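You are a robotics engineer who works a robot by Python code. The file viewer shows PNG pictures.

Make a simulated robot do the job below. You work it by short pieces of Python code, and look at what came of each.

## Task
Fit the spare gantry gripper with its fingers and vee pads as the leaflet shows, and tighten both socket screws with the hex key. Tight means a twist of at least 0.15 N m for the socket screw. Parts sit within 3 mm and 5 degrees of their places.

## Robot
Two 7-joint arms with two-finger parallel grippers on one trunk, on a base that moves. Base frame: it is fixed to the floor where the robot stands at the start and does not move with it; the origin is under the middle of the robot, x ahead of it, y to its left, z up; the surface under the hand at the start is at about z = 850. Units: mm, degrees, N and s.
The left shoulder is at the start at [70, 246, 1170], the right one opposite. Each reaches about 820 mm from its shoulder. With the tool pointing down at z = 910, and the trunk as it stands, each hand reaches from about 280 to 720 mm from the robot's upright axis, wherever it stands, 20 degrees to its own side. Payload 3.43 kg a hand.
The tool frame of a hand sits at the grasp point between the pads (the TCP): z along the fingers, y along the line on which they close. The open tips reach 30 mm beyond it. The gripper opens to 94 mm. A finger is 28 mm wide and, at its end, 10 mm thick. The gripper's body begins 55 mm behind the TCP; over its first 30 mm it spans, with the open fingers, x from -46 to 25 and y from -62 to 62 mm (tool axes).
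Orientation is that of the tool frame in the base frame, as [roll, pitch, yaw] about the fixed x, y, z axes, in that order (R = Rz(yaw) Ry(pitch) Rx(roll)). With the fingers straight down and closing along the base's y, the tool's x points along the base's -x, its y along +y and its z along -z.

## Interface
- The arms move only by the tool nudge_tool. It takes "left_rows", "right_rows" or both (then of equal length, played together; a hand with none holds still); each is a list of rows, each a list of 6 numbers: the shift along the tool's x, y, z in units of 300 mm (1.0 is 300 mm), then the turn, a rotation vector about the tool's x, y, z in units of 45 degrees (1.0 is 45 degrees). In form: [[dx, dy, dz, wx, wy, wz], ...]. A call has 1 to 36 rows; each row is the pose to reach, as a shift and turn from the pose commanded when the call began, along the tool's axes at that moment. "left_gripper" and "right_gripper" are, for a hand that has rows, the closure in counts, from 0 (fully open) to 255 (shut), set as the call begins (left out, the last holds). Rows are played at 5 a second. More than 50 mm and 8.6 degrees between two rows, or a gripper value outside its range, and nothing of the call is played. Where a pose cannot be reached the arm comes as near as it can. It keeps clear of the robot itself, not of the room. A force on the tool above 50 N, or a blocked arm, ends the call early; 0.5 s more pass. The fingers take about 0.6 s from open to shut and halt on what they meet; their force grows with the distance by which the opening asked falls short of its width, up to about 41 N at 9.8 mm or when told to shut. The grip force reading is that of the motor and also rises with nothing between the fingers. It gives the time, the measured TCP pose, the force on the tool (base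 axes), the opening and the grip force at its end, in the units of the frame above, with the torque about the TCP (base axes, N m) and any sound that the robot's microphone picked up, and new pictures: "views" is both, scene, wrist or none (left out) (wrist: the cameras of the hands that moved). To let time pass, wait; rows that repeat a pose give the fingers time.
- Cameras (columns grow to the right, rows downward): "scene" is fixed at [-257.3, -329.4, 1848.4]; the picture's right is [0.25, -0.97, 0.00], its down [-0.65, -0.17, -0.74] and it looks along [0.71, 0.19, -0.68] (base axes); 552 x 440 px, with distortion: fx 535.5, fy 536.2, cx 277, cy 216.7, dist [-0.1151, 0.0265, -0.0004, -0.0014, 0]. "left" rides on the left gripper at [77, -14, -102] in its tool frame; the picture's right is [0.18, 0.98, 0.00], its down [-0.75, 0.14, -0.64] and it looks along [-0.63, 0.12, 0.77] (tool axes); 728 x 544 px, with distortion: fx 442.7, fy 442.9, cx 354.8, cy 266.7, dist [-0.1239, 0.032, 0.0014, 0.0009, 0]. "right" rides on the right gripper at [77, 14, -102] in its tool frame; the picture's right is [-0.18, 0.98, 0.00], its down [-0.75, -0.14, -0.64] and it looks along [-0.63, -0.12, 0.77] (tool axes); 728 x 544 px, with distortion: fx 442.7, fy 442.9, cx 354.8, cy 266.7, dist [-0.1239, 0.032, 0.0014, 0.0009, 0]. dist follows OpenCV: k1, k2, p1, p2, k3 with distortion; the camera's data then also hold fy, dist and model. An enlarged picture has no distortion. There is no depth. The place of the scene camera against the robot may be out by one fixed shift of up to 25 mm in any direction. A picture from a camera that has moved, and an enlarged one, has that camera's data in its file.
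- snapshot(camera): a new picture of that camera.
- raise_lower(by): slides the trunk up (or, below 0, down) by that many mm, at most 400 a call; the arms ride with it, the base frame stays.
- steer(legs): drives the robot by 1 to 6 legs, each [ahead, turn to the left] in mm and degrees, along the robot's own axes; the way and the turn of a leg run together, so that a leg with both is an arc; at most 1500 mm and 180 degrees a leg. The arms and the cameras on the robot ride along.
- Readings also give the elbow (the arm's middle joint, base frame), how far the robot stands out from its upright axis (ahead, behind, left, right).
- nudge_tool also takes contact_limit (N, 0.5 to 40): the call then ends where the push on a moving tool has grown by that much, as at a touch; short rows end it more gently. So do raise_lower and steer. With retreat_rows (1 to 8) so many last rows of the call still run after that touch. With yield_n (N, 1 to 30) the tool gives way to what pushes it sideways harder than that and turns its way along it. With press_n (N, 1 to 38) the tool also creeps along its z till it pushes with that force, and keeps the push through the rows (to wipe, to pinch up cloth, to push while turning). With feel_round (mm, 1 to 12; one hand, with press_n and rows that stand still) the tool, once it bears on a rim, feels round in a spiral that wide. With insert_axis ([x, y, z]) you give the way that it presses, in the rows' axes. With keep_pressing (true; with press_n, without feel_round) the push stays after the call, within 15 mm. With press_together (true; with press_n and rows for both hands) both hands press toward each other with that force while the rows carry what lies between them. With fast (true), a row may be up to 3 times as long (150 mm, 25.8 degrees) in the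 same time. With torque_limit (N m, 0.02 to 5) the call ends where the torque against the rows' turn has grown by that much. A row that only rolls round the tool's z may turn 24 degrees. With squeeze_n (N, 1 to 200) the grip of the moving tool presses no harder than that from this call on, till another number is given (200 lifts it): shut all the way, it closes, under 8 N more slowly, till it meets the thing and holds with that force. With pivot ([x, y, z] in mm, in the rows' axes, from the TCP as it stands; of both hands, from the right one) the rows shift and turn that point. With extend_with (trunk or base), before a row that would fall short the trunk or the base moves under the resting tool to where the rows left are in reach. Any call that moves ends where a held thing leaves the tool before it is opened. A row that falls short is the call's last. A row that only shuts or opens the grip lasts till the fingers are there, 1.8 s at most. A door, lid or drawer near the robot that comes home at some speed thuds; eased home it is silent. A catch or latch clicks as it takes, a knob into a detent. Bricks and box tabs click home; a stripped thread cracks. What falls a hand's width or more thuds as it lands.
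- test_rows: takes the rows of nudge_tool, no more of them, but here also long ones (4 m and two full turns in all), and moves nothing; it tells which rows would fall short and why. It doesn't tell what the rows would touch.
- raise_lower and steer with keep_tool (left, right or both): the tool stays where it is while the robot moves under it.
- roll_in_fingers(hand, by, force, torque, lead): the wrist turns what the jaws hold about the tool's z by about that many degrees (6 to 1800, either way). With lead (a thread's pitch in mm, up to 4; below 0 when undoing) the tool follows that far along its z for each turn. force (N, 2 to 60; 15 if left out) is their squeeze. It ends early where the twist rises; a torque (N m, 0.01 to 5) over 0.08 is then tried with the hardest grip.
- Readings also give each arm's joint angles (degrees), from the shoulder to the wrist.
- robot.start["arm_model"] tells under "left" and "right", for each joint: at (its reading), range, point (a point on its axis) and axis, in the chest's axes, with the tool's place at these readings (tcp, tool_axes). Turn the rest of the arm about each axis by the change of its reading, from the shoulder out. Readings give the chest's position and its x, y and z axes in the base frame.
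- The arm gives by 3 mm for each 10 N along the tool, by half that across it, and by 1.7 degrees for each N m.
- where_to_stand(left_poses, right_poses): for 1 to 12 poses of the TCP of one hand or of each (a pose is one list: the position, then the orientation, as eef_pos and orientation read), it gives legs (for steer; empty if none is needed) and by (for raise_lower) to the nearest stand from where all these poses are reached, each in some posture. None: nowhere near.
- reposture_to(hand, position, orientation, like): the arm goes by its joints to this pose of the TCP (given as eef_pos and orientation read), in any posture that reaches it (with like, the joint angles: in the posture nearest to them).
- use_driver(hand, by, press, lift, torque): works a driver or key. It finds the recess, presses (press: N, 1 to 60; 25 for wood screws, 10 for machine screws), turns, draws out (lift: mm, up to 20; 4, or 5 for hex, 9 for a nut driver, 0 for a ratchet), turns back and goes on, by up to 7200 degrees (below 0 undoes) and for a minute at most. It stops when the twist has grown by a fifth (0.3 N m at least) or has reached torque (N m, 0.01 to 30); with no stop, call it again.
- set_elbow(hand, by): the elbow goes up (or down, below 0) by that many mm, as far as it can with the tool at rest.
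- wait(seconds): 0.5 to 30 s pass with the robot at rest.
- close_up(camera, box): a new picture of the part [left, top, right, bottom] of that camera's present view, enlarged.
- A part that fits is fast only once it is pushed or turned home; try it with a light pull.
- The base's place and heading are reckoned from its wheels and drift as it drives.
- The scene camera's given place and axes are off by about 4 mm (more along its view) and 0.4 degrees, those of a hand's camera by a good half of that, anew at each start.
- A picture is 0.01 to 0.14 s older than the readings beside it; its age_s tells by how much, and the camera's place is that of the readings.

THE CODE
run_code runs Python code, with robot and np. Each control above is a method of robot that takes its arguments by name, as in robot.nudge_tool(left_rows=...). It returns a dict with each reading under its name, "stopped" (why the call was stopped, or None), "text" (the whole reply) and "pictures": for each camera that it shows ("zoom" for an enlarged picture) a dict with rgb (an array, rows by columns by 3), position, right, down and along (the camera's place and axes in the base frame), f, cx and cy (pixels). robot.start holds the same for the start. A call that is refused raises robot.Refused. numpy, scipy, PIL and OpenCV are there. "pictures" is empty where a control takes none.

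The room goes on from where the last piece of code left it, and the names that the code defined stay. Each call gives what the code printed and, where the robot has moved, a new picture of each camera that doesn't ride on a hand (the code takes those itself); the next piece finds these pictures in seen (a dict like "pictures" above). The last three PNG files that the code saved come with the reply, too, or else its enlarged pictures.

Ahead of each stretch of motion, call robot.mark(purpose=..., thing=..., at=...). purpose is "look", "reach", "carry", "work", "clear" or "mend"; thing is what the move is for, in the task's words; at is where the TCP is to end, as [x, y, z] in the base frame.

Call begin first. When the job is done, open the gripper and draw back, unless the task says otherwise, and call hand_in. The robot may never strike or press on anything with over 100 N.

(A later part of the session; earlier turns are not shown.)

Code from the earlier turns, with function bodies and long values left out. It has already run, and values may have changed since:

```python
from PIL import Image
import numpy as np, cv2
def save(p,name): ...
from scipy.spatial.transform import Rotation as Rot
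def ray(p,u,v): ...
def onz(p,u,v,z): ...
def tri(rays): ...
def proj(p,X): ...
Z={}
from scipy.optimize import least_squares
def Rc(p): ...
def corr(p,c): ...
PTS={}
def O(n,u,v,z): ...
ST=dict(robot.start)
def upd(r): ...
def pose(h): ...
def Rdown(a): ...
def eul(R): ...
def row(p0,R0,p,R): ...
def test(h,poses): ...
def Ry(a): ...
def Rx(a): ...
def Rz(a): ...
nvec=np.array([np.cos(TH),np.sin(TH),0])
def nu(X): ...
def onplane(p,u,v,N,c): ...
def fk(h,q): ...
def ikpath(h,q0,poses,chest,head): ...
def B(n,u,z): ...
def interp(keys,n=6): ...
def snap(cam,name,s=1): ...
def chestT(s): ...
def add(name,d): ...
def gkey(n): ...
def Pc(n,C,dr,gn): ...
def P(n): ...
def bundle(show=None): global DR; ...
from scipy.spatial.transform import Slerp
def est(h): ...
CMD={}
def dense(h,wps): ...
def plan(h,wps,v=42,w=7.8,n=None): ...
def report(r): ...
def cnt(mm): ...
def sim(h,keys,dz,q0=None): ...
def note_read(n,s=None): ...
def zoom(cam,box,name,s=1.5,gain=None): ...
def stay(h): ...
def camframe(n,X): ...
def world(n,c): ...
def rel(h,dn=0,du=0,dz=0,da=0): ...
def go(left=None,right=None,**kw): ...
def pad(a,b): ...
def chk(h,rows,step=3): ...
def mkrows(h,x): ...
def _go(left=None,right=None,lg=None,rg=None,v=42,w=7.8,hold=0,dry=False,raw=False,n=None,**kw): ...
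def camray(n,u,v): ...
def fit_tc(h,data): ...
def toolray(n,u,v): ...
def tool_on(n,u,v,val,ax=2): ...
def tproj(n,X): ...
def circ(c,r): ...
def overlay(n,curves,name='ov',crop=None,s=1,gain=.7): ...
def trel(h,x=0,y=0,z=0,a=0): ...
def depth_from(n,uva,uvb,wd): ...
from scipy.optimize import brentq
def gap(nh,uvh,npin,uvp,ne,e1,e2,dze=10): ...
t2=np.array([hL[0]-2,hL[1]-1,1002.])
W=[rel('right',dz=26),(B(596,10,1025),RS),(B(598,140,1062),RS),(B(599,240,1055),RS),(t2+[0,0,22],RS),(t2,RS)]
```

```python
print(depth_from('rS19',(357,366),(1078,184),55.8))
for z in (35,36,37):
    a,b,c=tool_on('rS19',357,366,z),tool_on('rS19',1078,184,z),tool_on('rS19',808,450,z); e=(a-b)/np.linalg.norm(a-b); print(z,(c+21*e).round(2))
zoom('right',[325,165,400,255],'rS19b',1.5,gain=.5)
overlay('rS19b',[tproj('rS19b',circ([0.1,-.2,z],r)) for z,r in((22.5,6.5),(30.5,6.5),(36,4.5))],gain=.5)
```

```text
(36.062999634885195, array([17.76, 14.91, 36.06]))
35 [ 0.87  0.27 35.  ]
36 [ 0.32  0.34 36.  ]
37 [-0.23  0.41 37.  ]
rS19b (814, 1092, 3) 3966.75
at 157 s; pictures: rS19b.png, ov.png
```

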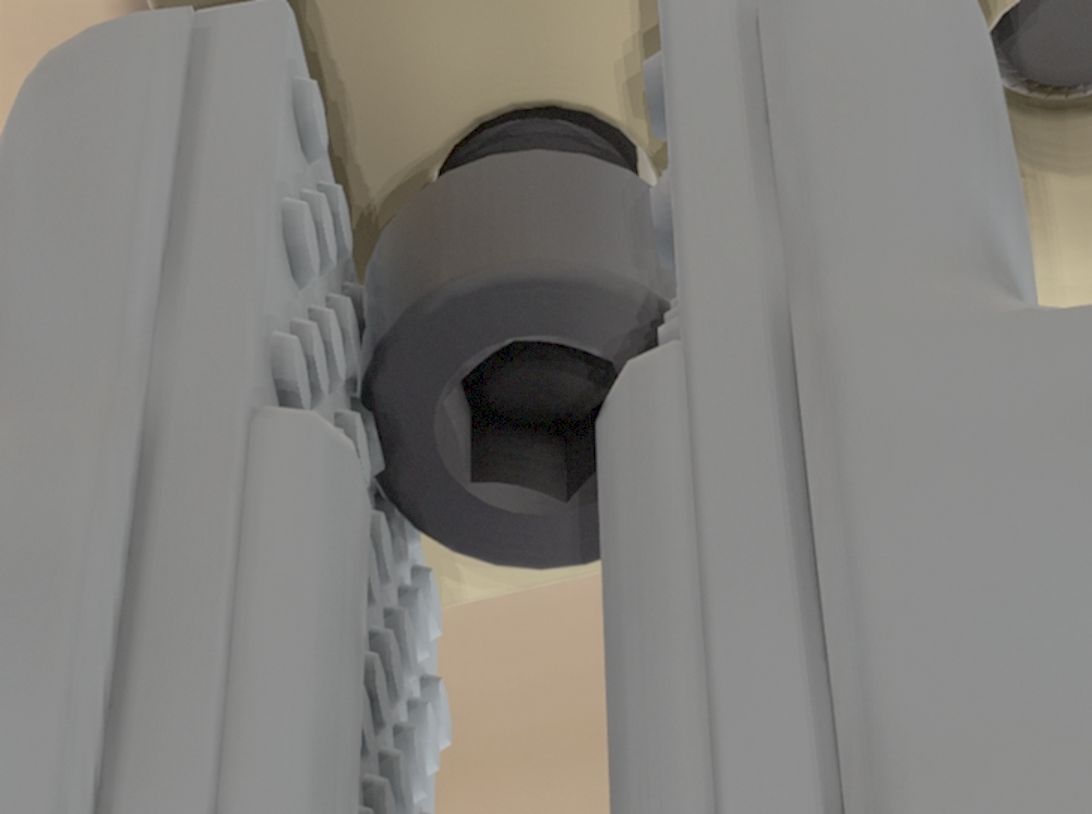

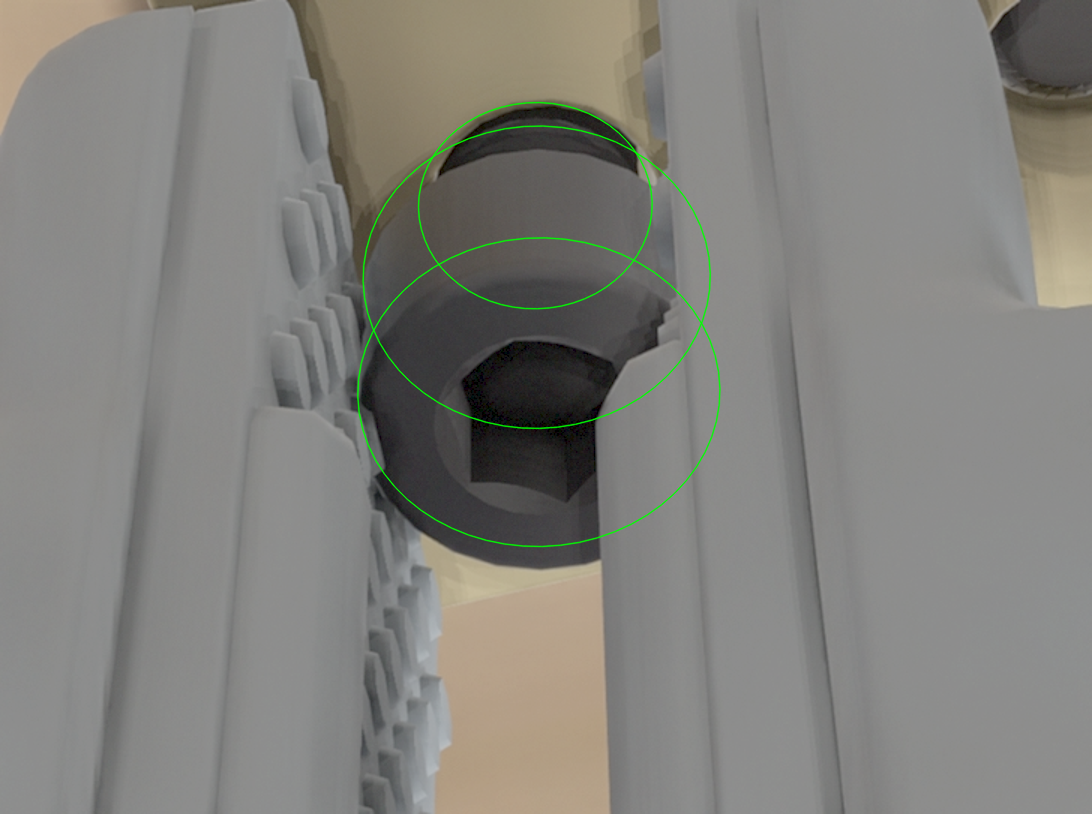

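```python
r=upd(robot.wait(seconds=0.6)); report(r)
def fit_head(n,top,bot,ring,free=True):
    def model(x):
        Rr=Rot.from_rotvec(np.radians([x[3],x[4],0])).as_matrix(); t=np.linspace(0,2*np.pi,360)
        def C(r,z): return tproj(n,x[:3]+(Rr@np.stack([r*np.cos(t),r*np.sin(t),z+0*t])).T)
        return C(6.5,.4),C(6.5,8),C(3.75,0)
    def f(x):
        r=[]
        for pts,c in zip((top,bot,ring),model(x)):
            for p in pts:
                d=c-p; i=np.argmin((d**2).sum(1)); tg=c[(i+1)%359]-c[i-1]; tg/=np.linalg.norm(tg); r.append((tg[0]*d[i,1]-tg[1]*d[i,0])/1.5)
        return np.array(r+[x[3]/5,x[4]/5,(x[2]-22)/3])
    s=least_squares(f,[0,0,22,0,0],diff_step=1e-3,x_scale=1.); print(n,s.x.round(2),np.sqrt(np.diag(np.linalg.inv(s.jac.T@s.jac))).round(2),np.abs(s.fun).max().round(1))
fit_head('rS19b',[(362,400),(375,470),(420,529),(480,561),(540,569),(590,562)],[(375,245),(400,205),(440,177),(490,155),(540,149),(600,158),(650,183)],[(435,425),(470,492),(540,514),(520,336),(462,364),(590,347)])
fit_head('rS14b',[(349,370),(380,462),(450,518),(540,536),(640,514),(700,462),(735,375)],[(372,185),(420,132),(480,102),(540,93),(610,103),(670,140),(712,195)],[(533,476),(470,452),(654,378),(632,435),(545,285)])
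```

```text
t=157.3 stopped=None
 left: pos [835.7, 130.3, 946.8] cmd [835.  128.6 945. ] ori [-179.9, 0.2, -114.1] F [-0.3, -0.7, 0.5] T [-0.02, 0.04, -0.01] open 50.3 grip 0.1 q [136.8, 23.4, -14.0, 103.2, -5.2, -34.3, 89.6] elbow(nu) [ 515.6  426.1 1413.4]
 right: pos [657.2, -12.8, 976.4] cmd [654.9 -12.3 976.5] ori [179.9, 0.0, -30.0] F [-1.5, -1.5, -1.4] T [-0.04, 0.01, -0.03] open 11.5 grip 41.0 q [84.6, -20.4, 82.0, 68.0, -62.1, -99.1, -59.8] elbow(nu) [ 541.1  -61.2 1211.5]
 {'left_mean force': [0.14, 0.12, 0.03], 'right_mean force': [-0.85, -0.6, -1.45], 'chest position': [233.0, -19.6, 1241.1]}
rS19b [ 0.22 -0.08 20.36  0.11  1.01] [0.17 0.05 0.28 0.46 0.37] 2.9
rS14b [ 0.55  0.02 21.09  0.34 -0.43] [0.15 0.04 0.23 0.41 0.48] 1.1
at 157 s; pictures: scene
```

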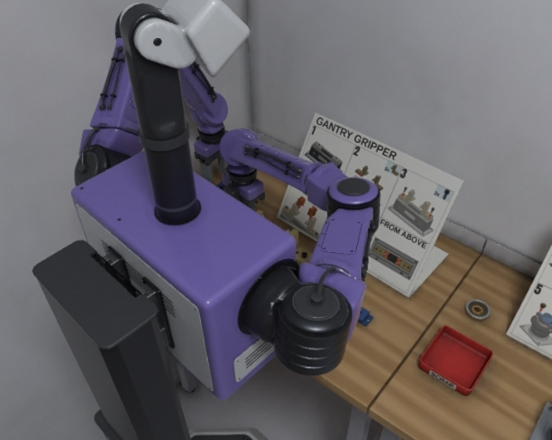

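```python
robot.mark(purpose='work',thing='socket screw',at=[655,-12,972])
r=upd(robot.roll_in_fingers(hand='right',by=840,force=12,lead=1.25)); CMD['right']=pose('right'); report(r)
zoom('right',[280,70,440,260],'rS20',1.5,gain=.8); zoom('right',[325,165,400,255],'rS20b',1.5,gain=.6)
```

```text
t=207.4 stopped=the arm has no room for the strokes
 left: pos [835.6, 130.3, 946.8] cmd [835.  128.6 945. ] ori [-179.9, 0.2, -114.0] F [0.5, -0.7, -0.5] T [0.0, 0.0, -0.03] open 50.3 grip 0.1 q [137.3, 23.7, -13.9, 103.4, -6.1, -34.7, 90.5] elbow(nu) [ 515.5  426.4 1410.4]
 right: pos [657.7, -12.1, 975.3] cmd [657.7 -12.1 975.3] ori [180.0, -0.7, -136.9] F [-0.6, -0.3, 0.9] T [-0.01, -0.01, 0.0] open 12.9 grip 7.3 q [96.8, -23.7, 70.6, 66.8, -49.4, -86.9, 40.3] elbow(nu) [ 536.3  -49.7 1259.6]
 {'chest position': [232.8, -19.6, 1237.4], 'fingers rolled': 381.0, 'strokes': 8}
rS20 (814, 1092, 3) 1837.9499999999998
rS20b (814, 1092, 3) 3966.75
at 207 s; pictures: scene, rS20.png, rS20b.png
```

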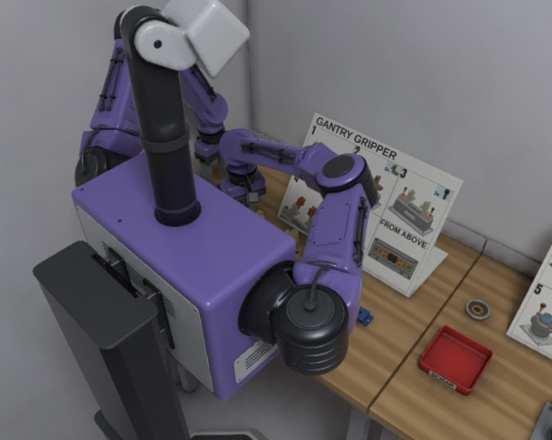

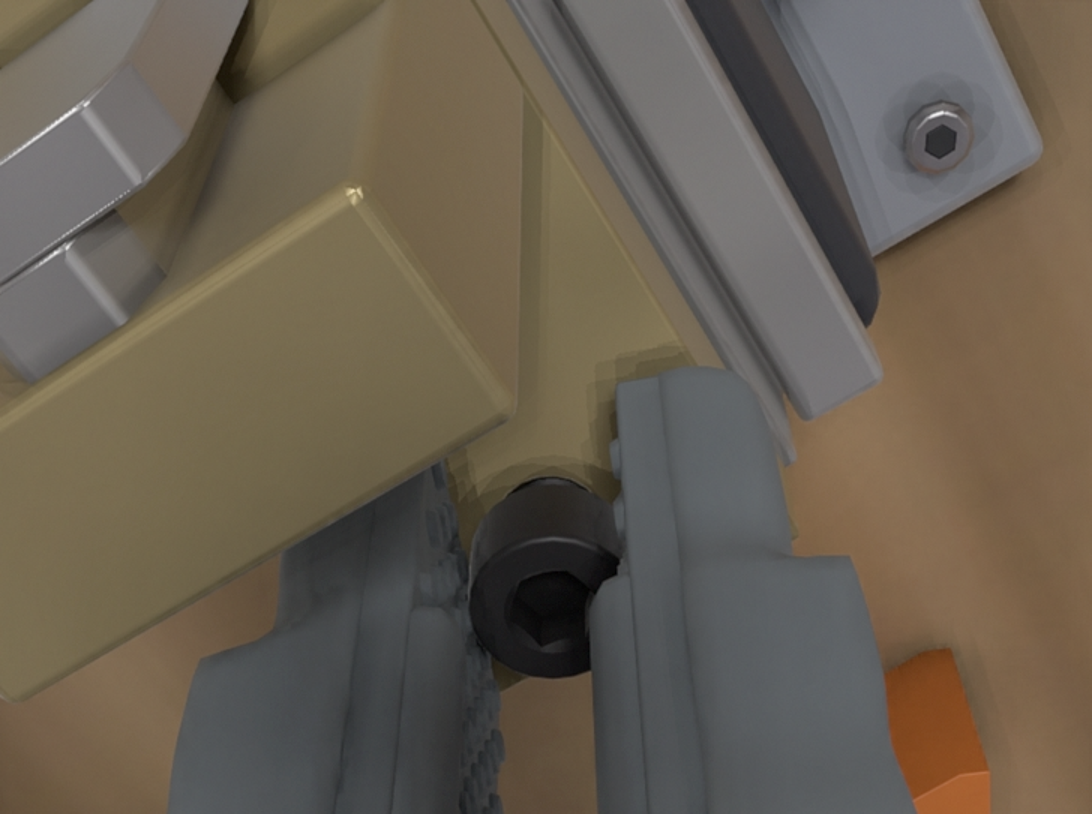

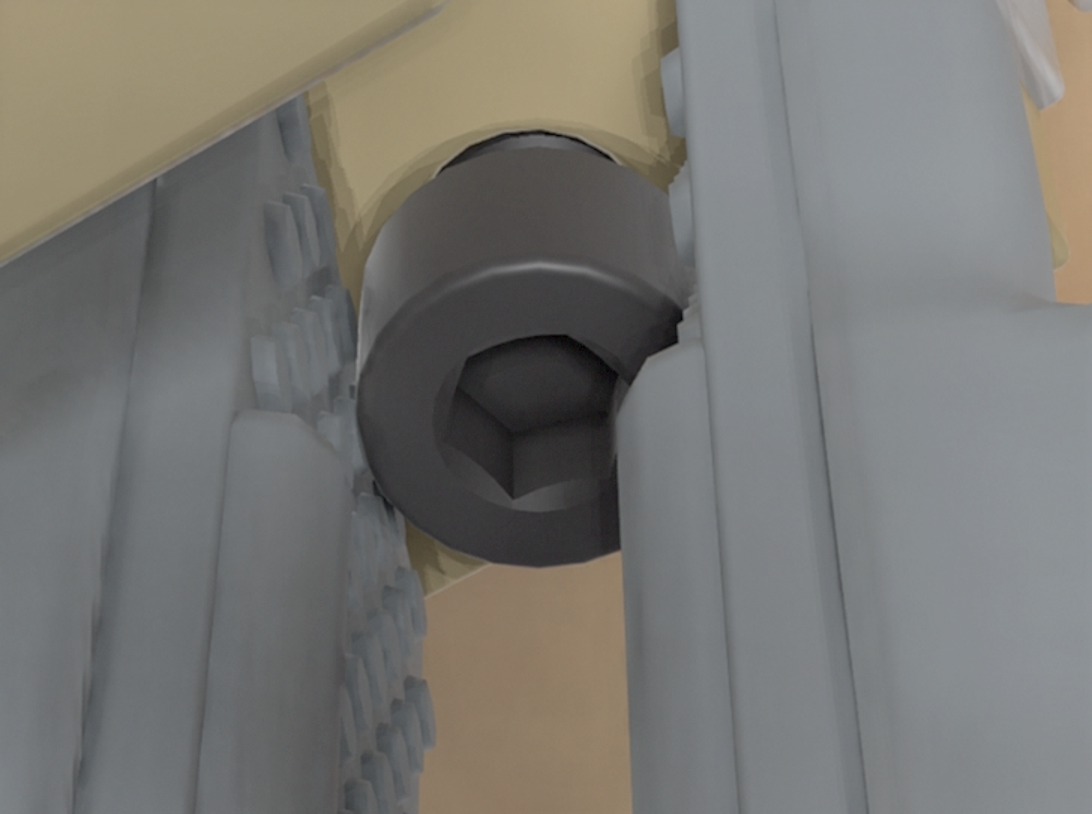

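```python
zoom('scene',[150,370,400,440],'sBase',2)
im=Z['sBase']['rgb']; Image.fromarray((255*(im/255.)**.6).astype('uint8')).save('sBase.png')
Image.fromarray(np.hstack([(255*(Z[n]['rgb'][:330,560:]/255.)**.7).astype('uint8') for n in('r4','r12','r14')])).resize((1008,660)).save('cmp.png')
print(ST['stands out'])
```

```text
sBase (886, 1104, 3) 2301.8
[508.0, 272.0, 471.0, 318.0]
at 207 s; pictures: sBase.png, cmp.png
```

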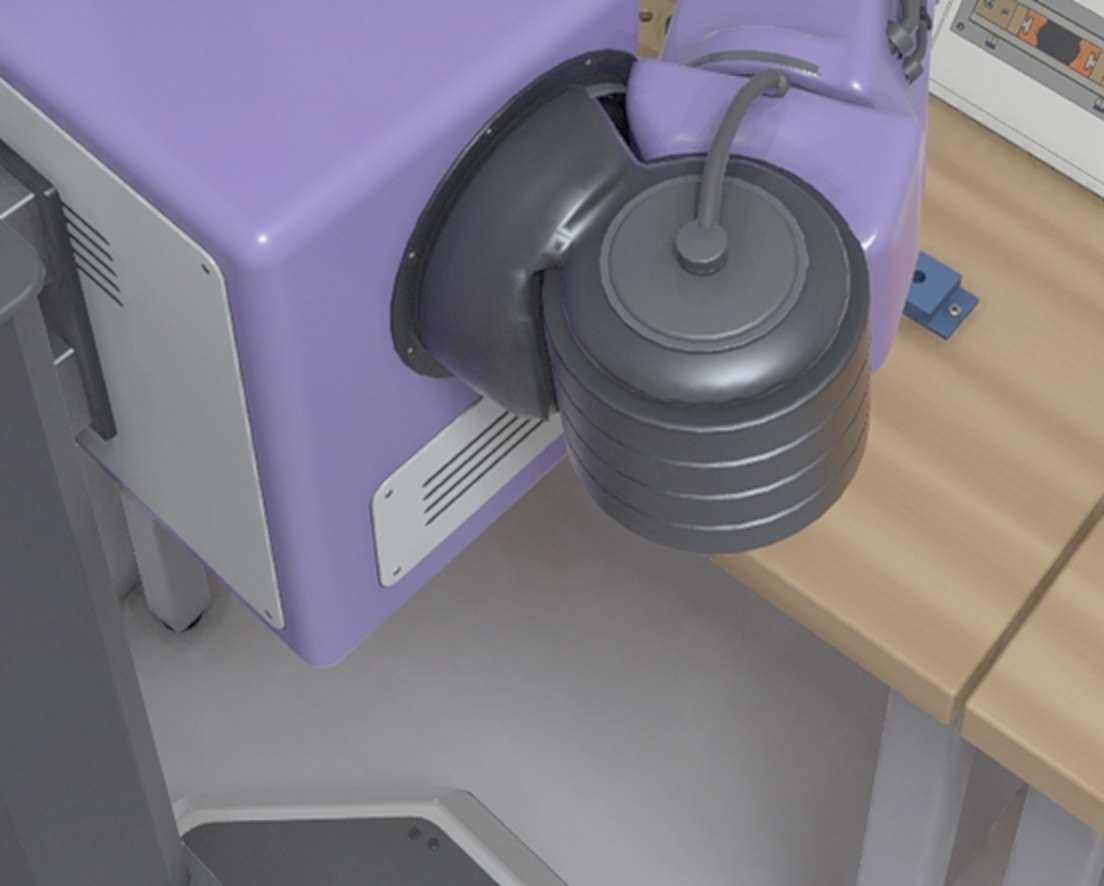

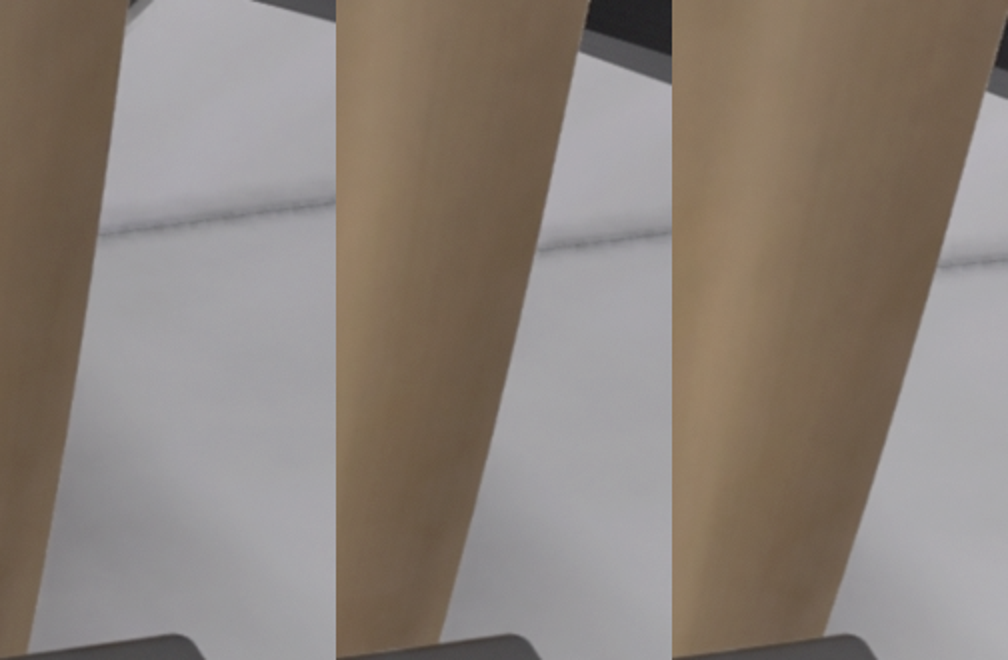

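```python
c,A=chestT(ST)
for z in (150,200,250,300,350):
    print(z,[(A.T@(onz(P('sBase'),*p,z)-c))[:2].round(0) for p in[(185,795),(470,790),(565,885)]])
for n0 in (470,487,520): print('leg',n0,[nu(onplane(P('sBase'),*p,nvec,n0)) for p in[(890,690),(860,885),(975,750),(945,885)]])
def sim2(h,keys,head,shift=(0,0,0),q0=None):
    c,A=chestT(ST); ps=[]; c=c+np.array(shift); d=head-np.degrees(np.arctan2(A[1,0],A[0,0]))
    q=q0 or ST[h+'_joint angles']; t,Rt,_=fk(h,q); keys=[(c+Rz(head)@t,Rz(head)@Rt)]+keys
    for (p0,R0),(p1,R1) in zip(keys,keys[1:]):
        sl=Slerp([0,1],Rot.from_matrix(np.stack([R0,R1])))
        ps+=[(np.array(p0)*(1-t)+np.array(p1)*t,sl(t).as_matrix()) for t in np.linspace(0,1,7)[1:]]
    for (q,e,el),k in zip(ikpath(h,q,ps,c,head)[5::6],keys[1:]): print('  ',h,nu(k[0]),q.round(0),round(e,1),nu(el))
for head in (-14,-7):
    print(head)
    sim2('right',[(B(601,264,975),Rdown(43)),(B(601,264,975),Rdown(-40)),(B(601,264,975),Rdown(130)),(B(601,264,1045),Rdown(-25)),(B(601,85,1045),Rdown(-25)),(B(601,85,1045),Rdown(90))],head)
    sim2('left',[(B(705,467,945),Rdown(66)),(B(705,467,887),Rdown(66)),(B(590,355,900),Rdown(43)),(B(601,210,1010),Rdown(65)),(B(612,478,900),Rdown(50)),(B(601,300,1050),Rdown(-30)),(B(601,140,1010),Rdown(-115))],head)
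```

```text
150 [array([111., 264.]), array([262., 111.]), array([259.,  10.])]
200 [array([100., 241.]), array([246.,  93.]), array([243.,  -6.])]
250 [array([ 89., 218.]), array([230.,  74.]), array([228., -21.])]
300 [array([ 77., 195.]), array([215.,  56.]), array([212., -37.])]
350 [array([ 66., 172.]), array([199.,  37.]), array([197., -52.])]
leg 470 [array([ 470. , -159.3,  723.2]), array([ 470. , -161.7,  499.1]), array([ 470. , -210.3,  723.3]), array([ 470. , -211. ,  570.1])]
leg 487 [array([ 487. , -151.6,  689.1]), array([ 487. , -154. ,  458.2]), array([ 487. , -204.1,  689.2]), array([ 487. , -204.8,  531.2])]
leg 520 [array([ 520. , -136.6,  622.9]), array([ 520. , -139.2,  378.6]), array([ 520. , -192.1,  623. ]), array([ 520. , -192.9,  455.9])]
-14
   right [601. 264. 975.] [102.  -4.  67.  86. -52. -80.  50.] 0.0 [ 603.2  -48.9 1287. ]
   right [601. 264. 975.] [116. -12.  54.  86. -38. -65. 122.] 0.0 [ 573.1  -19.6 1342.5]
   right [601. 264. 975.] [ 91.  -1.  77.  86. -60. -92. -30.] 0.0 [ 612.7  -63.7 1237.8]
   right [ 601.  264. 1045.] [125.  -9.  58.  88. -29. -71. 106.] 0.0 [ 557.7  -33.6 1384.4]
   right [ 601.   85. 1045.] [137.  20.  47. 122. -41. -61. 102.] 0.0 [ 552.  -186.  1427.1]
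   right [ 601.   85. 1045.] [116.  32.  65. 122. -52. -83.   3.] 0.0 [ 592.8 -233.5 1341.2]
   left [705. 467. 945.] [126.  10.   3.  88.  -2. -45.  95.] 0.0 [ 477.1  431.8 1379.1]
   left [705. 467. 887.] [116.  10.   3.  83.  -3. -39.  94.] 0.0 [ 496.6  433.6 1338.2]
   left [590. 355. 900.] [131.  -1.   7. 117. -15. -17.  86.] 0.0 [ 476.6  372.2 1405.6]
   left [ 601.  210. 1010.] [152. -15.  26. 116.   9. -37. 119.] 0.0 [ 410.3  278.  1467.9]
   left [612. 478. 900.] [129.  16.  -1. 106. -17. -26.  79.] 0.0 [ 457.7  459.9 1387.7]
   left [ 601.  300. 1050.] [149.  17.  27. 121. -28. -52.  46.] 0.0 [ 392.5  438.  1464.2]
   left [ 601.  140. 1010.] [125.   6.  53. 109. -43. -62.  -4.] 0.0 [ 482.9  389.3 1391.5]
-7
   right [601. 264. 975.] [105.   4.  64.  94. -54. -77.  55.] 0.0 [ 630.9  -42.4 1299.2]
   right [601. 264. 975.] [118.  -4.  51.  94. -41. -61. 126.] 0.0 [ 597.3  -11.5 1356.9]
   right [601. 264. 975.] [ 94.   9.  75.  94. -61. -89. -26.] 0.0 [ 642.4  -58.4 1249.5]
   right [ 601.  264. 1045.] [127.  -2.  54.  96. -30. -67. 109.] 0.0 [ 579.6  -28.2 1399. ]
   right [ 601.   85. 1045.] [142.  27.  41. 129. -44. -60. 105.] 0.0 [ 570.1 -183.7 1433.9]
   right [ 601.   85. 1045.] [122.  40.  59. 129. -53. -81.   5.] 0.0 [ 611.1 -229.8 1351.6]
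   left [705. 467. 945.] [121.   4.   8.  78.  -0. -50.  97.] 0.0 [ 457.7  430.1 1359.2]
   left [705. 467. 887.] [112.   3.   8.  74.  -2. -46.  96.] 0.0 [ 473.6  431.3 1317.8]
   left [590. 355. 900.] [129.  -6.  13. 110. -14. -23.  87.] 0.0 [ 451.7  377.1 1395.2]
   left [ 601.  210. 1010.] [149. -19.  31. 109.   9. -41. 120.] 0.0 [ 395.3  281.3 1455.7]
   left [612. 478. 900.] [125.  10.   6.  99. -15. -32.  81.] 0.0 [ 435.5  459.2 1375.1]
   left [ 601.  300. 1050.] [143.  12.  34. 114. -26. -55.  45.] 0.0 [ 379.4  436.7 1452.1]
   left [ 601.  140. 1010.] [122.  -0.  57. 102. -42. -66.  -6.] 0.0 [ 461.2  390.  1375.3]
at 207 s; pictures: none, as the robot has not moved
```

```python
robot.mark(purpose='work',thing='socket screw',at=[657,-12,975])
r=go(right=stay('right'),raw=True,rg=cnt(28),squeeze_n=200)
zoom('left',[230,0,450,225],'lK20',2)
zoom('left',[440,125,560,245],'lP20',1.5)
zoom('right',[280,70,440,260],'rS21',1.5,gain=.8)
r=upd(robot.steer(legs=[[0,17]],keep_tool='both')); print(r['text'])
zoom('right',[280,70,440,260],'rS22',1.5,gain=.8)
```

```text
t=208.0 stopped=None
 left: pos [835.8, 130.4, 946.7] cmd [835.  128.6 945. ] ori [-179.9, 0.2, -114.0] F [0.6, -0.4, -0.1] T [0.0, 0.05, -0.02] open 50.3 grip 0.0 q [137.3, 23.7, -13.9, 103.4, -6.1, -34.7, 90.5] elbow(nu) [ 515.5  426.4 1410.4]
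 right: pos [658.1, -11.9, 975.1] cmd [657.7 -12.1 975.3] ori [180.0, -0.7, -136.9] F [-0.1, -0.7, 0.5] T [0.0, -0.03, 0.01] open 27.6 grip 0.1 q [96.8, -23.8, 70.6, 66.7, -49.4, -86.9, 40.3] elbow(nu) [ 536.3  -49.7 1259.6]
 {'left_mean force': [0.08, 0.07, -0.44], 'right_mean force': [-0.2, 0.05, 0.25], "right joints allow a turn about the tool's z of": [130.0, -220.0], 'chest position': [233.1, -19.5, 1237.4]}
lK20 (1086, 1456, 3) 1994.6
lP20 (814, 1092, 3) 2866.05
rS21 (814, 1092, 3) 1837.9499999999998
time: 211.3
left_eef_pos: [838.2, 122.3, 945.4]
left_orientation: [179.9, 0.1, -114.5]
left_wrist_force: [-0.3, -0.1, 0.2]
left_torque: [0.0, 0.0, -0.01]
left_opening: 50.3
left_grip_force: 0.1
left_joint angles: [123.6, 7.9, 3.6, 85.1, -0.1, -45.3, 94.8]
left_elbow: [615.3, 185.2, 1377.4]
right_eef_pos: [657.3, -17.4, 975.0]
right_orientation: [179.8, -0.4, -137.4]
right_wrist_force: [0.9, 0.3, -0.4]
right_torque: [-0.02, -0.01, 0.0]
right_opening: 27.6
right_grip_force: 0.1
right_joint angles: [101.6, -2.1, 66.3, 87.6, -53.4, -79.5, 51.5]
right_elbow: [531.6, -299.8, 1292.8]
trunk travel left (down, up): [-824.0, 16.0]
robot x, y, heading: [230.6, -20.5, -12.9]
stands out: [611.0, 272.0, 337.0, 309.0]
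chest position: [232.5, -20.6, 1243.5]
chest axes: [[0.9752, -0.2212, -0.0001], [0.2212, 0.9752, 0.0001], [0.0001, -0.0002, 1.0]]
rS22 (814, 1092, 3) 1837.9499999999998
at 211 s; pictures: scene, lP20.png, rS21.png, rS22.png
```

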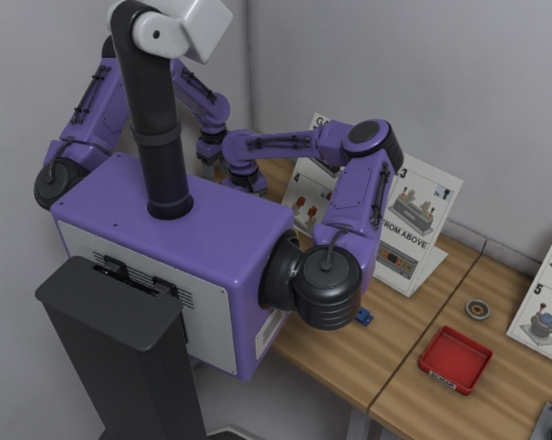

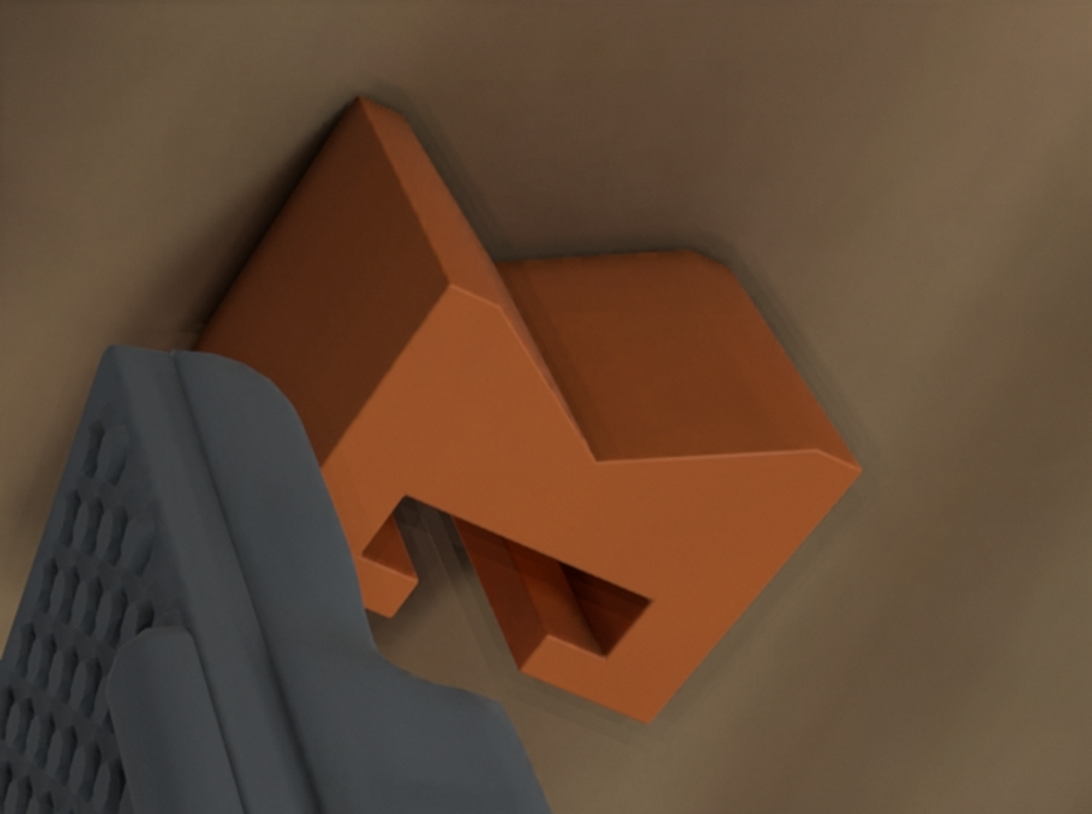

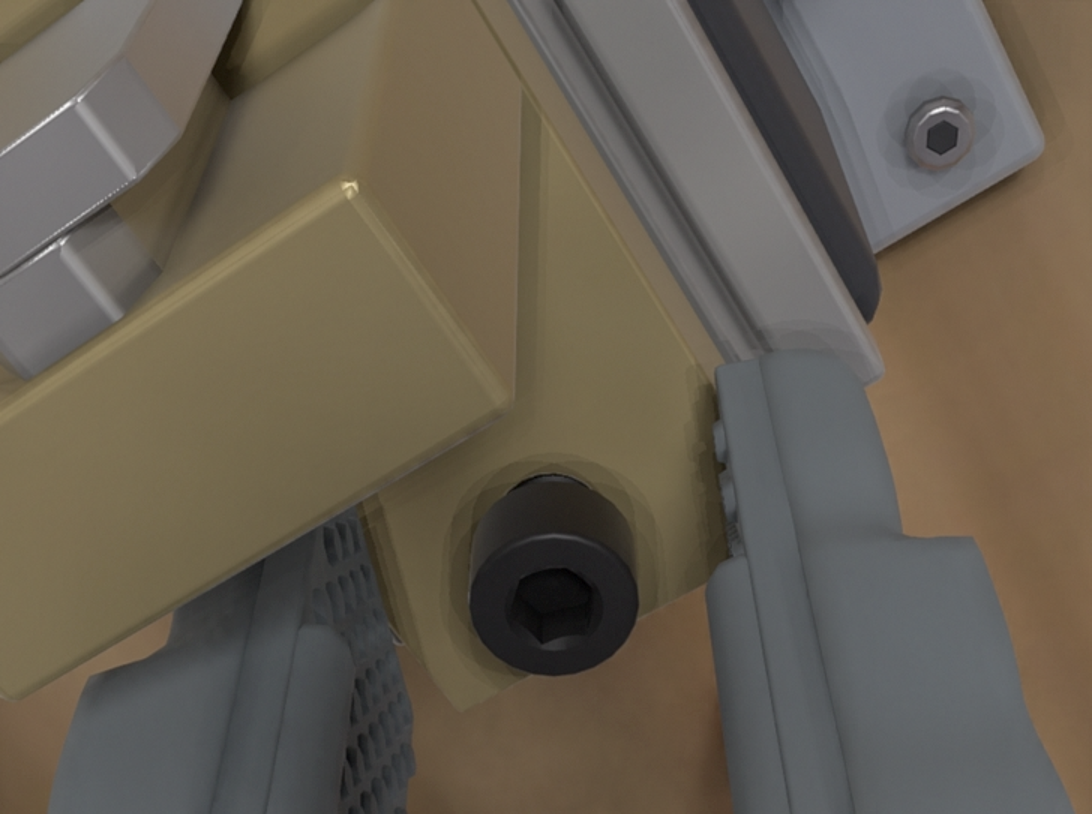

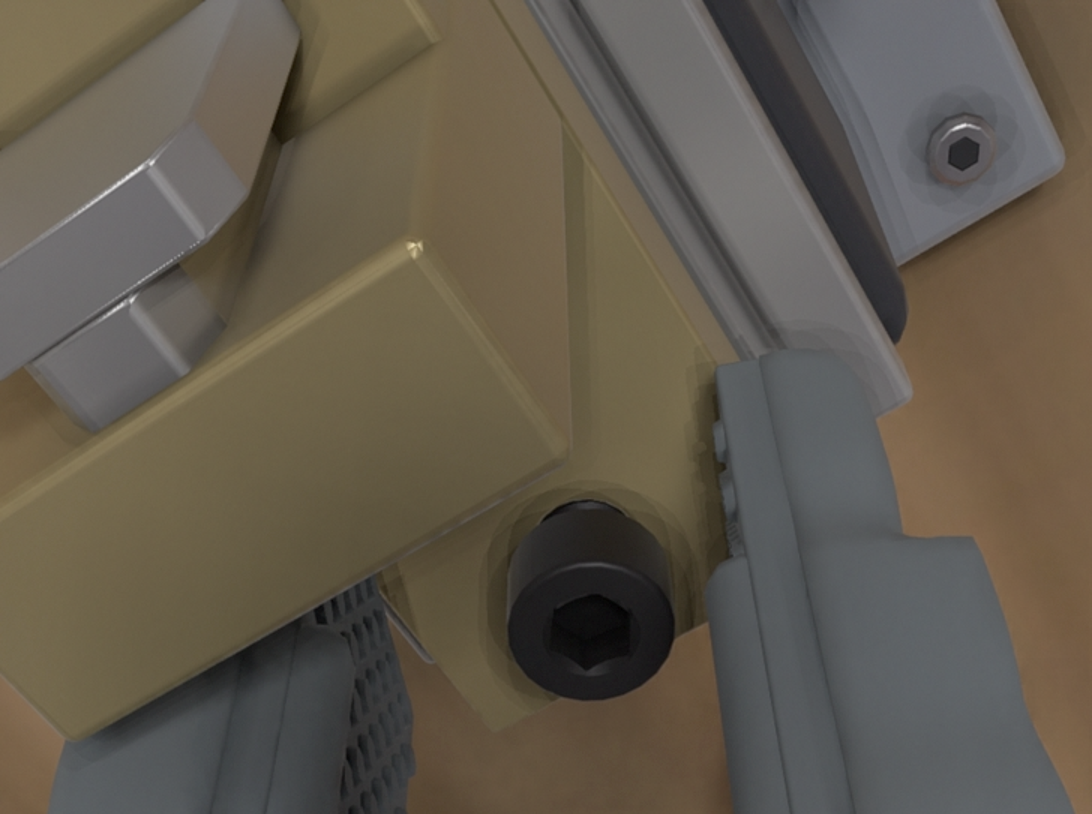

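```python
for h in CMD:
    p,R,p2,R2=est(h); print(h,p,p2.round(1)); CMD[h]=((p+p2)/2,Rot.from_matrix(np.stack([R,R2])).mean().as_matrix())
a=tool_on('rS21',554,606,20.7); b=tool_on('rS22',591,631,20.7); print(a.round(2),b.round(2))
print('screw now at',(CMD['right'][0]+CMD['right'][1]@b).round(1),'was',PTS['holeL'].round(1))
print('plate screw',onz(P('rS21'),941,138,862.5).round(1),onz(P('rS22'),963,153,862.5).round(1),PTS['plateNL'].round(1))
for n,u1,u2,u3 in(('rS21',(461,713),(521,92),(941,138)),):
    for z in(33,34,35): print(z,tool_on(n,*u1,z).round(1),tool_on(n,*u2,z).round(1),np.linalg.norm(tool_on(n,*u1,z)-tool_on(n,*u2,z)).round(1),np.hypot(41.7,33.8).round(1))
zoom('left',[230,0,450,225],'lK22',2); Image.fromarray(Z['lK20']['rgb']).save('lK20.png')
```

```text
left [838.2 122.3 945.4] [837.4 121.2 946.3]
right [657.3 -17.4 975. ] [656.1 -17.2 975.4]
[ 0.66 -0.04 20.7 ] [-2.1   2.39 20.7 ]
screw now at [656.5 -14.2 954.5] was [656.2 -12.2 929.7]
plate screw [629.5  23.2 862.5] [629.9  19.8 862.5] [628.1  22.5 863.1]
33 [-16.5 -11.3  33. ] [34.8  3.9 33. ] 53.6 53.7
34 [-17.2 -11.5  34. ] [34.5  3.8 34. ] 54.0 53.7
35 [-17.9 -11.7  35. ] [34.2  3.7 35. ] 54.4 53.7
lK22 (1086, 1456, 3) 1994.6
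at 211 s; pictures: lK22.png, lK20.png
```

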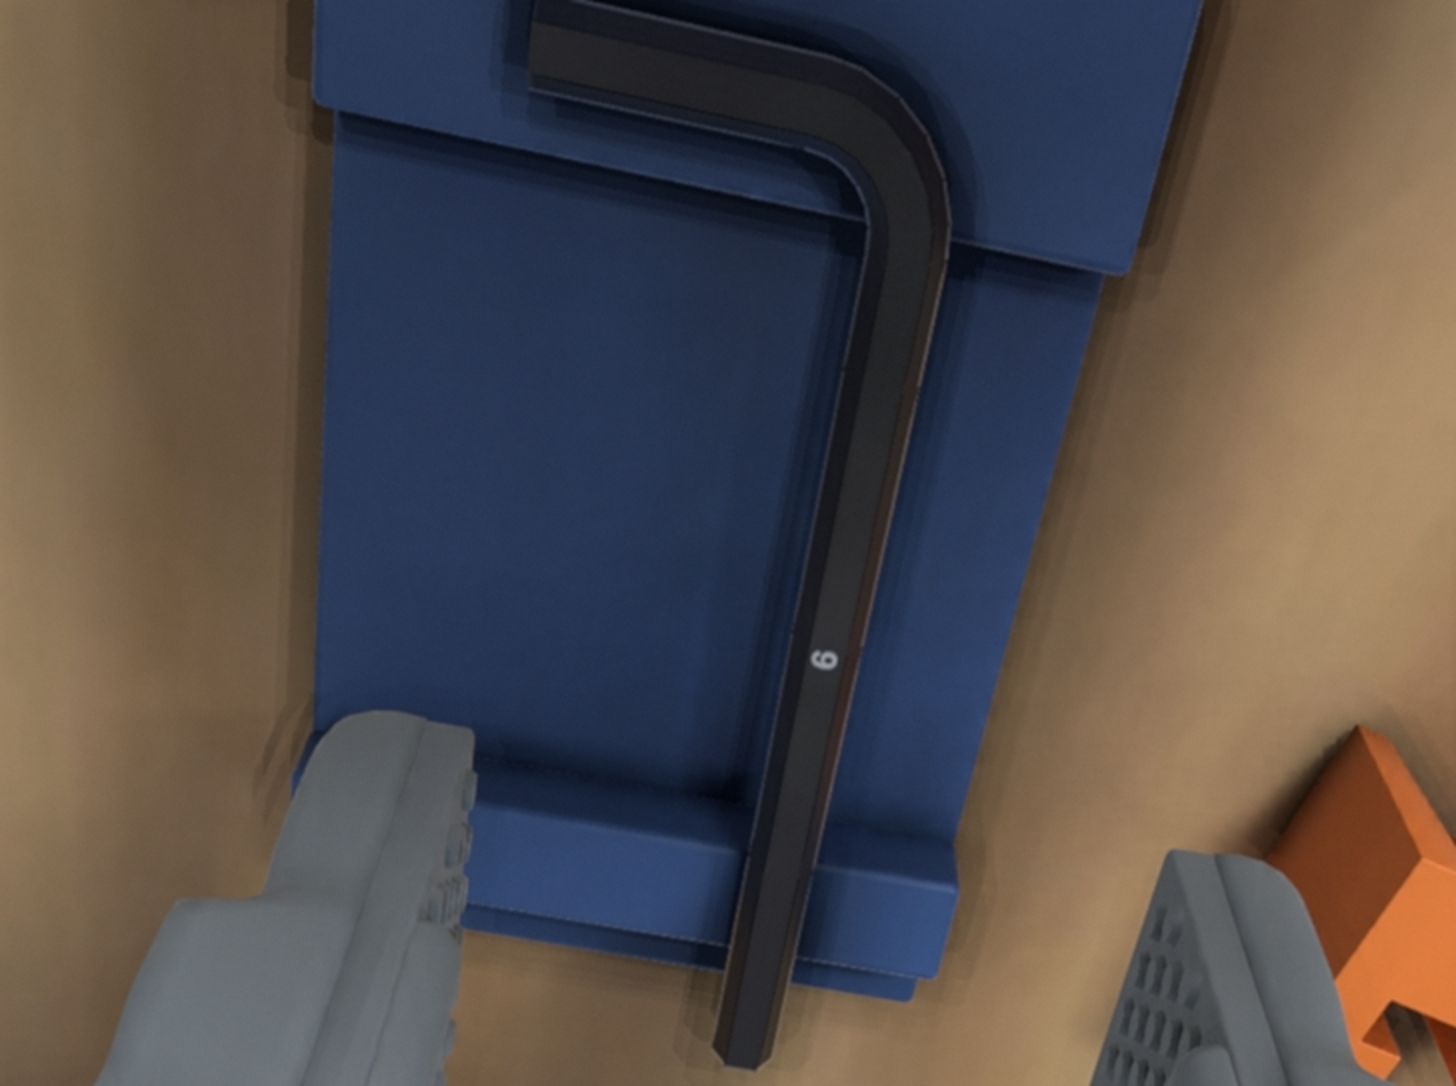

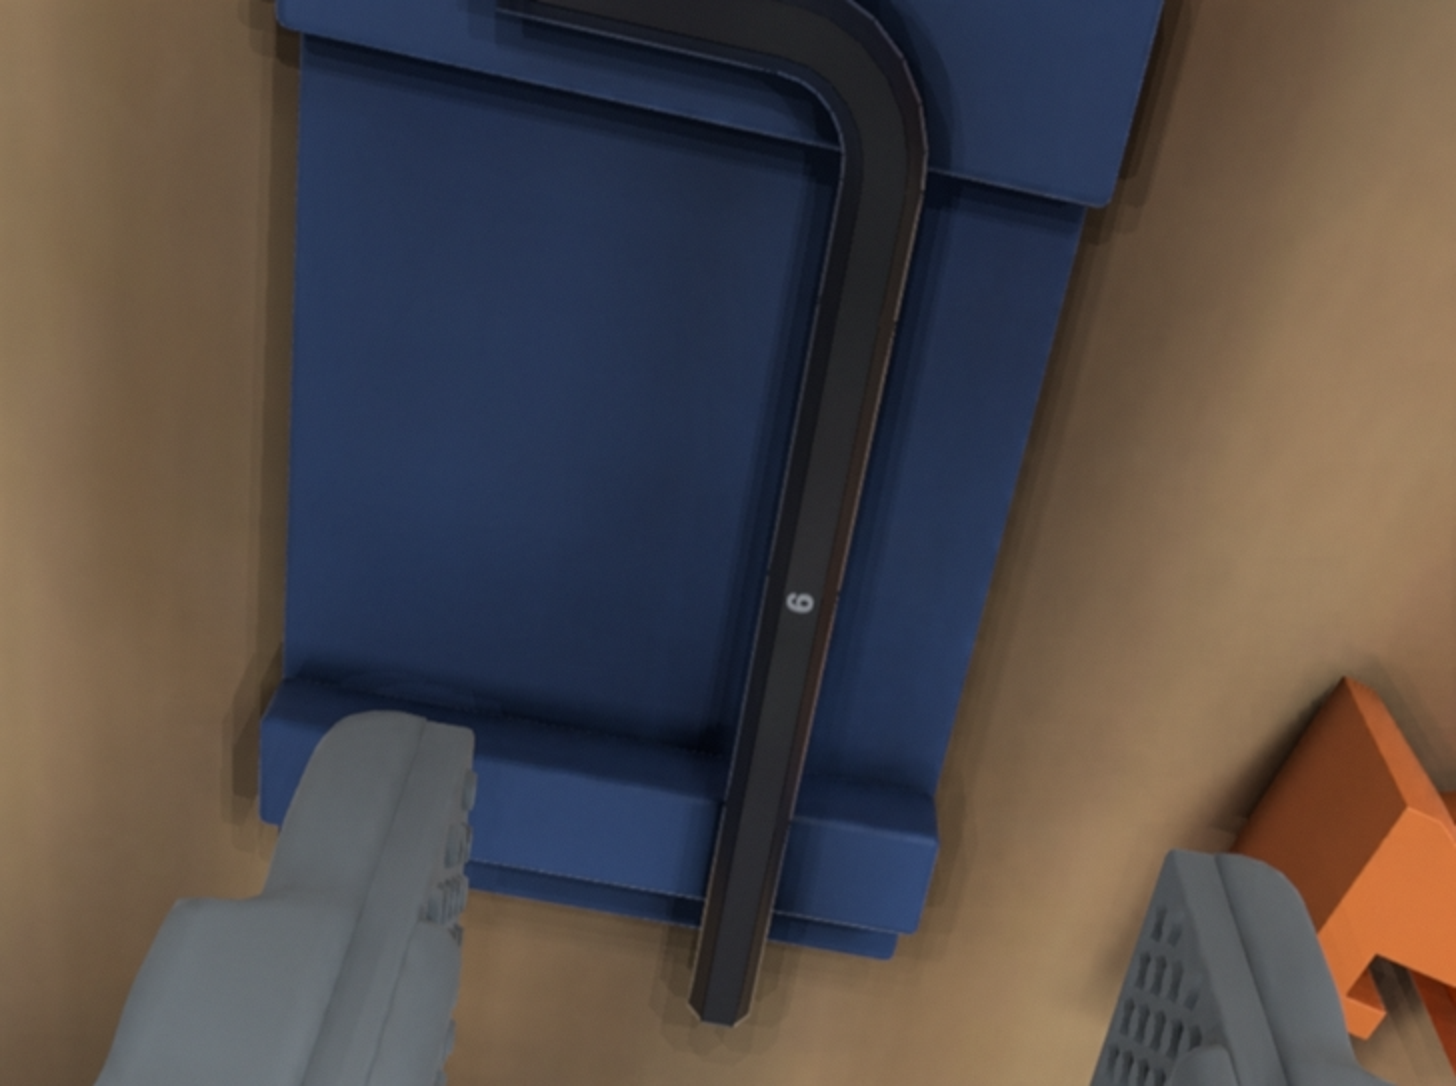

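```python
p,R=CMD['right']; head=p+R@b; Rn=Rdown(42.6); tgt=head-Rn@np.array([.55,-.05,20.7])+[0,0,2]
r=go(right=[(tgt,Rn)]*2,raw=True)
r=upd(robot.roll_in_fingers(hand='right',by=1200,force=12,lead=1.25)); CMD['right']=pose('right'); report(r)
zoom('right',[280,70,440,260],'rS23',1.5,gain=.8)
```

```text
t=211.8 stopped=None
 left: pos [838.2, 122.4, 945.2] cmd [837.8 121.7 945.9] ori [179.9, 0.1, -114.5] F [-0.5, -0.1, 0.0] T [-0.03, -0.02, 0.02] open 50.3 grip 0.1 q [123.6, 7.9, 3.6, 85.1, -0.1, -45.3, 94.7] elbow(nu) [ 480.9  426.2 1377.4]
 right: pos [656.6, -14.4, 977.2] cmd [656.9 -13.8 977.2] ori [-179.7, -0.1, -137.4] F [-0.1, 0.0, -0.1] T [-0.04, -0.01, 0.01] open 27.6 grip 0.1 q [101.9, -2.6, 66.4, 87.5, -53.6, -79.3, 51.8] elbow(nu) [ 608.7  -49.5 1292. ]
 {"right joints allow a turn about the tool's z of": [140.0, -240.0], 'chest position': [232.6, -20.3, 1243.5]}
t=272.9 stopped=None
 left: pos [838.3, 122.4, 945.2] cmd [837.8 121.7 945.9] ori [179.9, 0.1, -114.5] F [0.3, -0.7, 0.1] T [-0.02, 0.01, 0.03] open 50.3 grip 0.1 q [124.3, 7.9, 3.5, 85.4, 0.2, -45.7, 94.8] elbow(nu) [ 477.3  426.5 1375.8]
 right: pos [656.5, -13.6, 972.8] cmd [656.5 -13.6 972.8] ori [-179.9, -1.0, -49.1] F [-0.2, -0.5, 0.7] T [0.0, -0.01, 0.03] open 21.1 grip 0.1 q [82.7, 2.3, 84.8, 87.9, -66.2, -102.2, -25.7] elbow(nu) [ 617.5  -70.7 1198.8]
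 {'left_mean force': [0.07, -0.31, -0.13], 'right_mean force': [-0.04, 0.05, -0.09], 'chest position': [232.3, -18.9, 1239.4], 'fingers rolled': 812.0, 'strokes': 6}
rS23 (814, 1092, 3) 1837.9499999999998
at 273 s; pictures: scene, rS23.png
```

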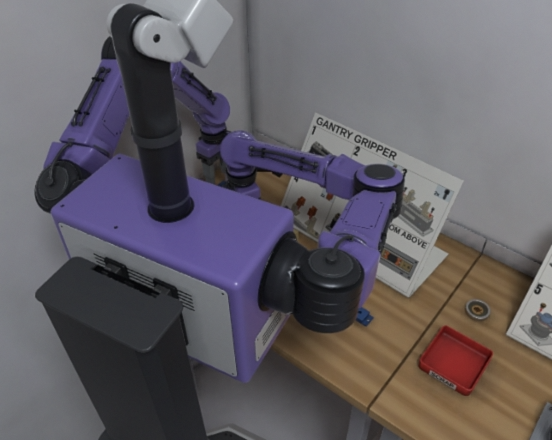

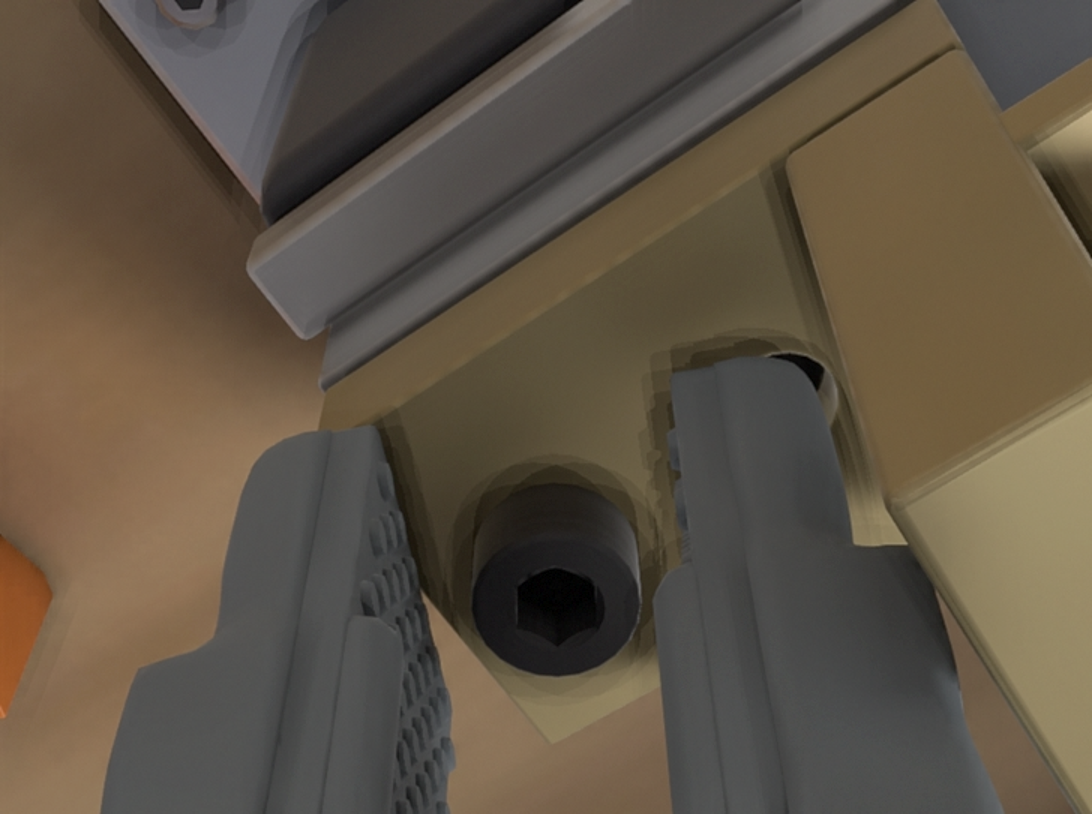

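```python
for zf in (29,30,31,32):
    a=tool_on('rS23',554,744,zf); b=tool_on('rS23',789,156,zf); c=tool_on('rS23',957,46,zf); d=tool_on('rS23',400,407,zf)
    e=(d-c)/np.linalg.norm(d-c); w=np.array([e[1],-e[0],0]); w*=np.sign((a-c)@w); wd=(a-c)@w; ln=(a-c)@e
    hole=a-w*wd/2-e*ln*11.7/55.7
    zh=brentq(lambda z:tool_on('rS23',556,607,z)[0]-hole[0],0,60)
    print(zf,'len',ln.round(2),'wid',wd.round(2),'hole',hole.round(2),'head',tool_on('rS23',556,607,zh).round(2),'gap',round(zf-zh-8,2))
pl,Rl=CMD['left']
for zt in (75,76,77):
    print(zt,'k2,k6',np.linalg.norm(tool_on('lK22',314,102,zt+6)-tool_on('lK22',1129,274,zt+6)).round(1))
zt=pl[2]-869.6
K={k:tool_on('lK22',*uv,zt+dz) for k,uv,dz in[('tip',(741,1068),0),('six',(824,660),0),('long1',(897,290),0),('short_end',(531,50),0),('short1',(800,103),0),('short_out',(800,50),3),('short_in',(800,147),3),('long_l',(845,372),3),('long_r',(918,386),3),('big_edge',(1129,274),6),('big_edge2',(314,102),6),('small_edge',(958,885),6),('small_far',(935,978),6),('plate',(1102,277),15)]}
for k,v in K.items(): print(k,v.round(1),nu(pl+Rl@v))
```

```text
29 len 54.39 wid 33.01 hole [ 1.26  0.48 29.  ] head [ 1.26  0.22 19.56] gap 1.44
30 len 54.81 wid 33.26 hole [ 0.68  0.39 30.  ] head [ 0.68  0.13 20.48] gap 1.52
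31 len 55.24 wid 33.52 hole [ 0.1  0.3 31. ] head [ 0.1   0.03 21.41] gap 1.59
32 len 55.66 wid 33.78 hole [-0.49  0.21 32.  ] head [-0.49 -0.06 22.34] gap 1.66
75 k2,k6 68.7
76 k2,k6 69.0
77 k2,k6 69.4
tip [-42.4   1.3  76.3] [707.9 504.5 869.7]
six [ 4.2  1.6 76.3] [707.9 457.8 869.6]
long1 [36.7  1.5 76.3] [708.2 425.3 869.5]
short_end [ 48.4 -30.2  76.3] [739.9 413.8 869.5]
short1 [48.7 -8.9 76.3] [718.6 413.4 869.5]
short_out [51.8 -9.5 79.3] [719.2 410.3 866.5]
short_in [45.1 -8.3 79.3] [718.  417.  866.5]
long_l [28.8 -1.3 79.3] [710.9 433.3 866.5]
long_r [28.8  5.2 79.3] [704.4 433.2 866.5]
big_edge [40.2 21.3 82.3] [688.4 421.7 863.5]
big_edge2 [ 40.6 -47.8  82.3] [757.5 421.8 863.5]
small_edge [-19.6  20.5  82.3] [688.9 481.6 863.6]
small_far [-31.   20.6  82.3] [688.7 493.  863.7]
plate [37.7 20.7 91.3] [689.  424.3 854.5]
at 273 s; pictures: none, as the robot has not moved
```

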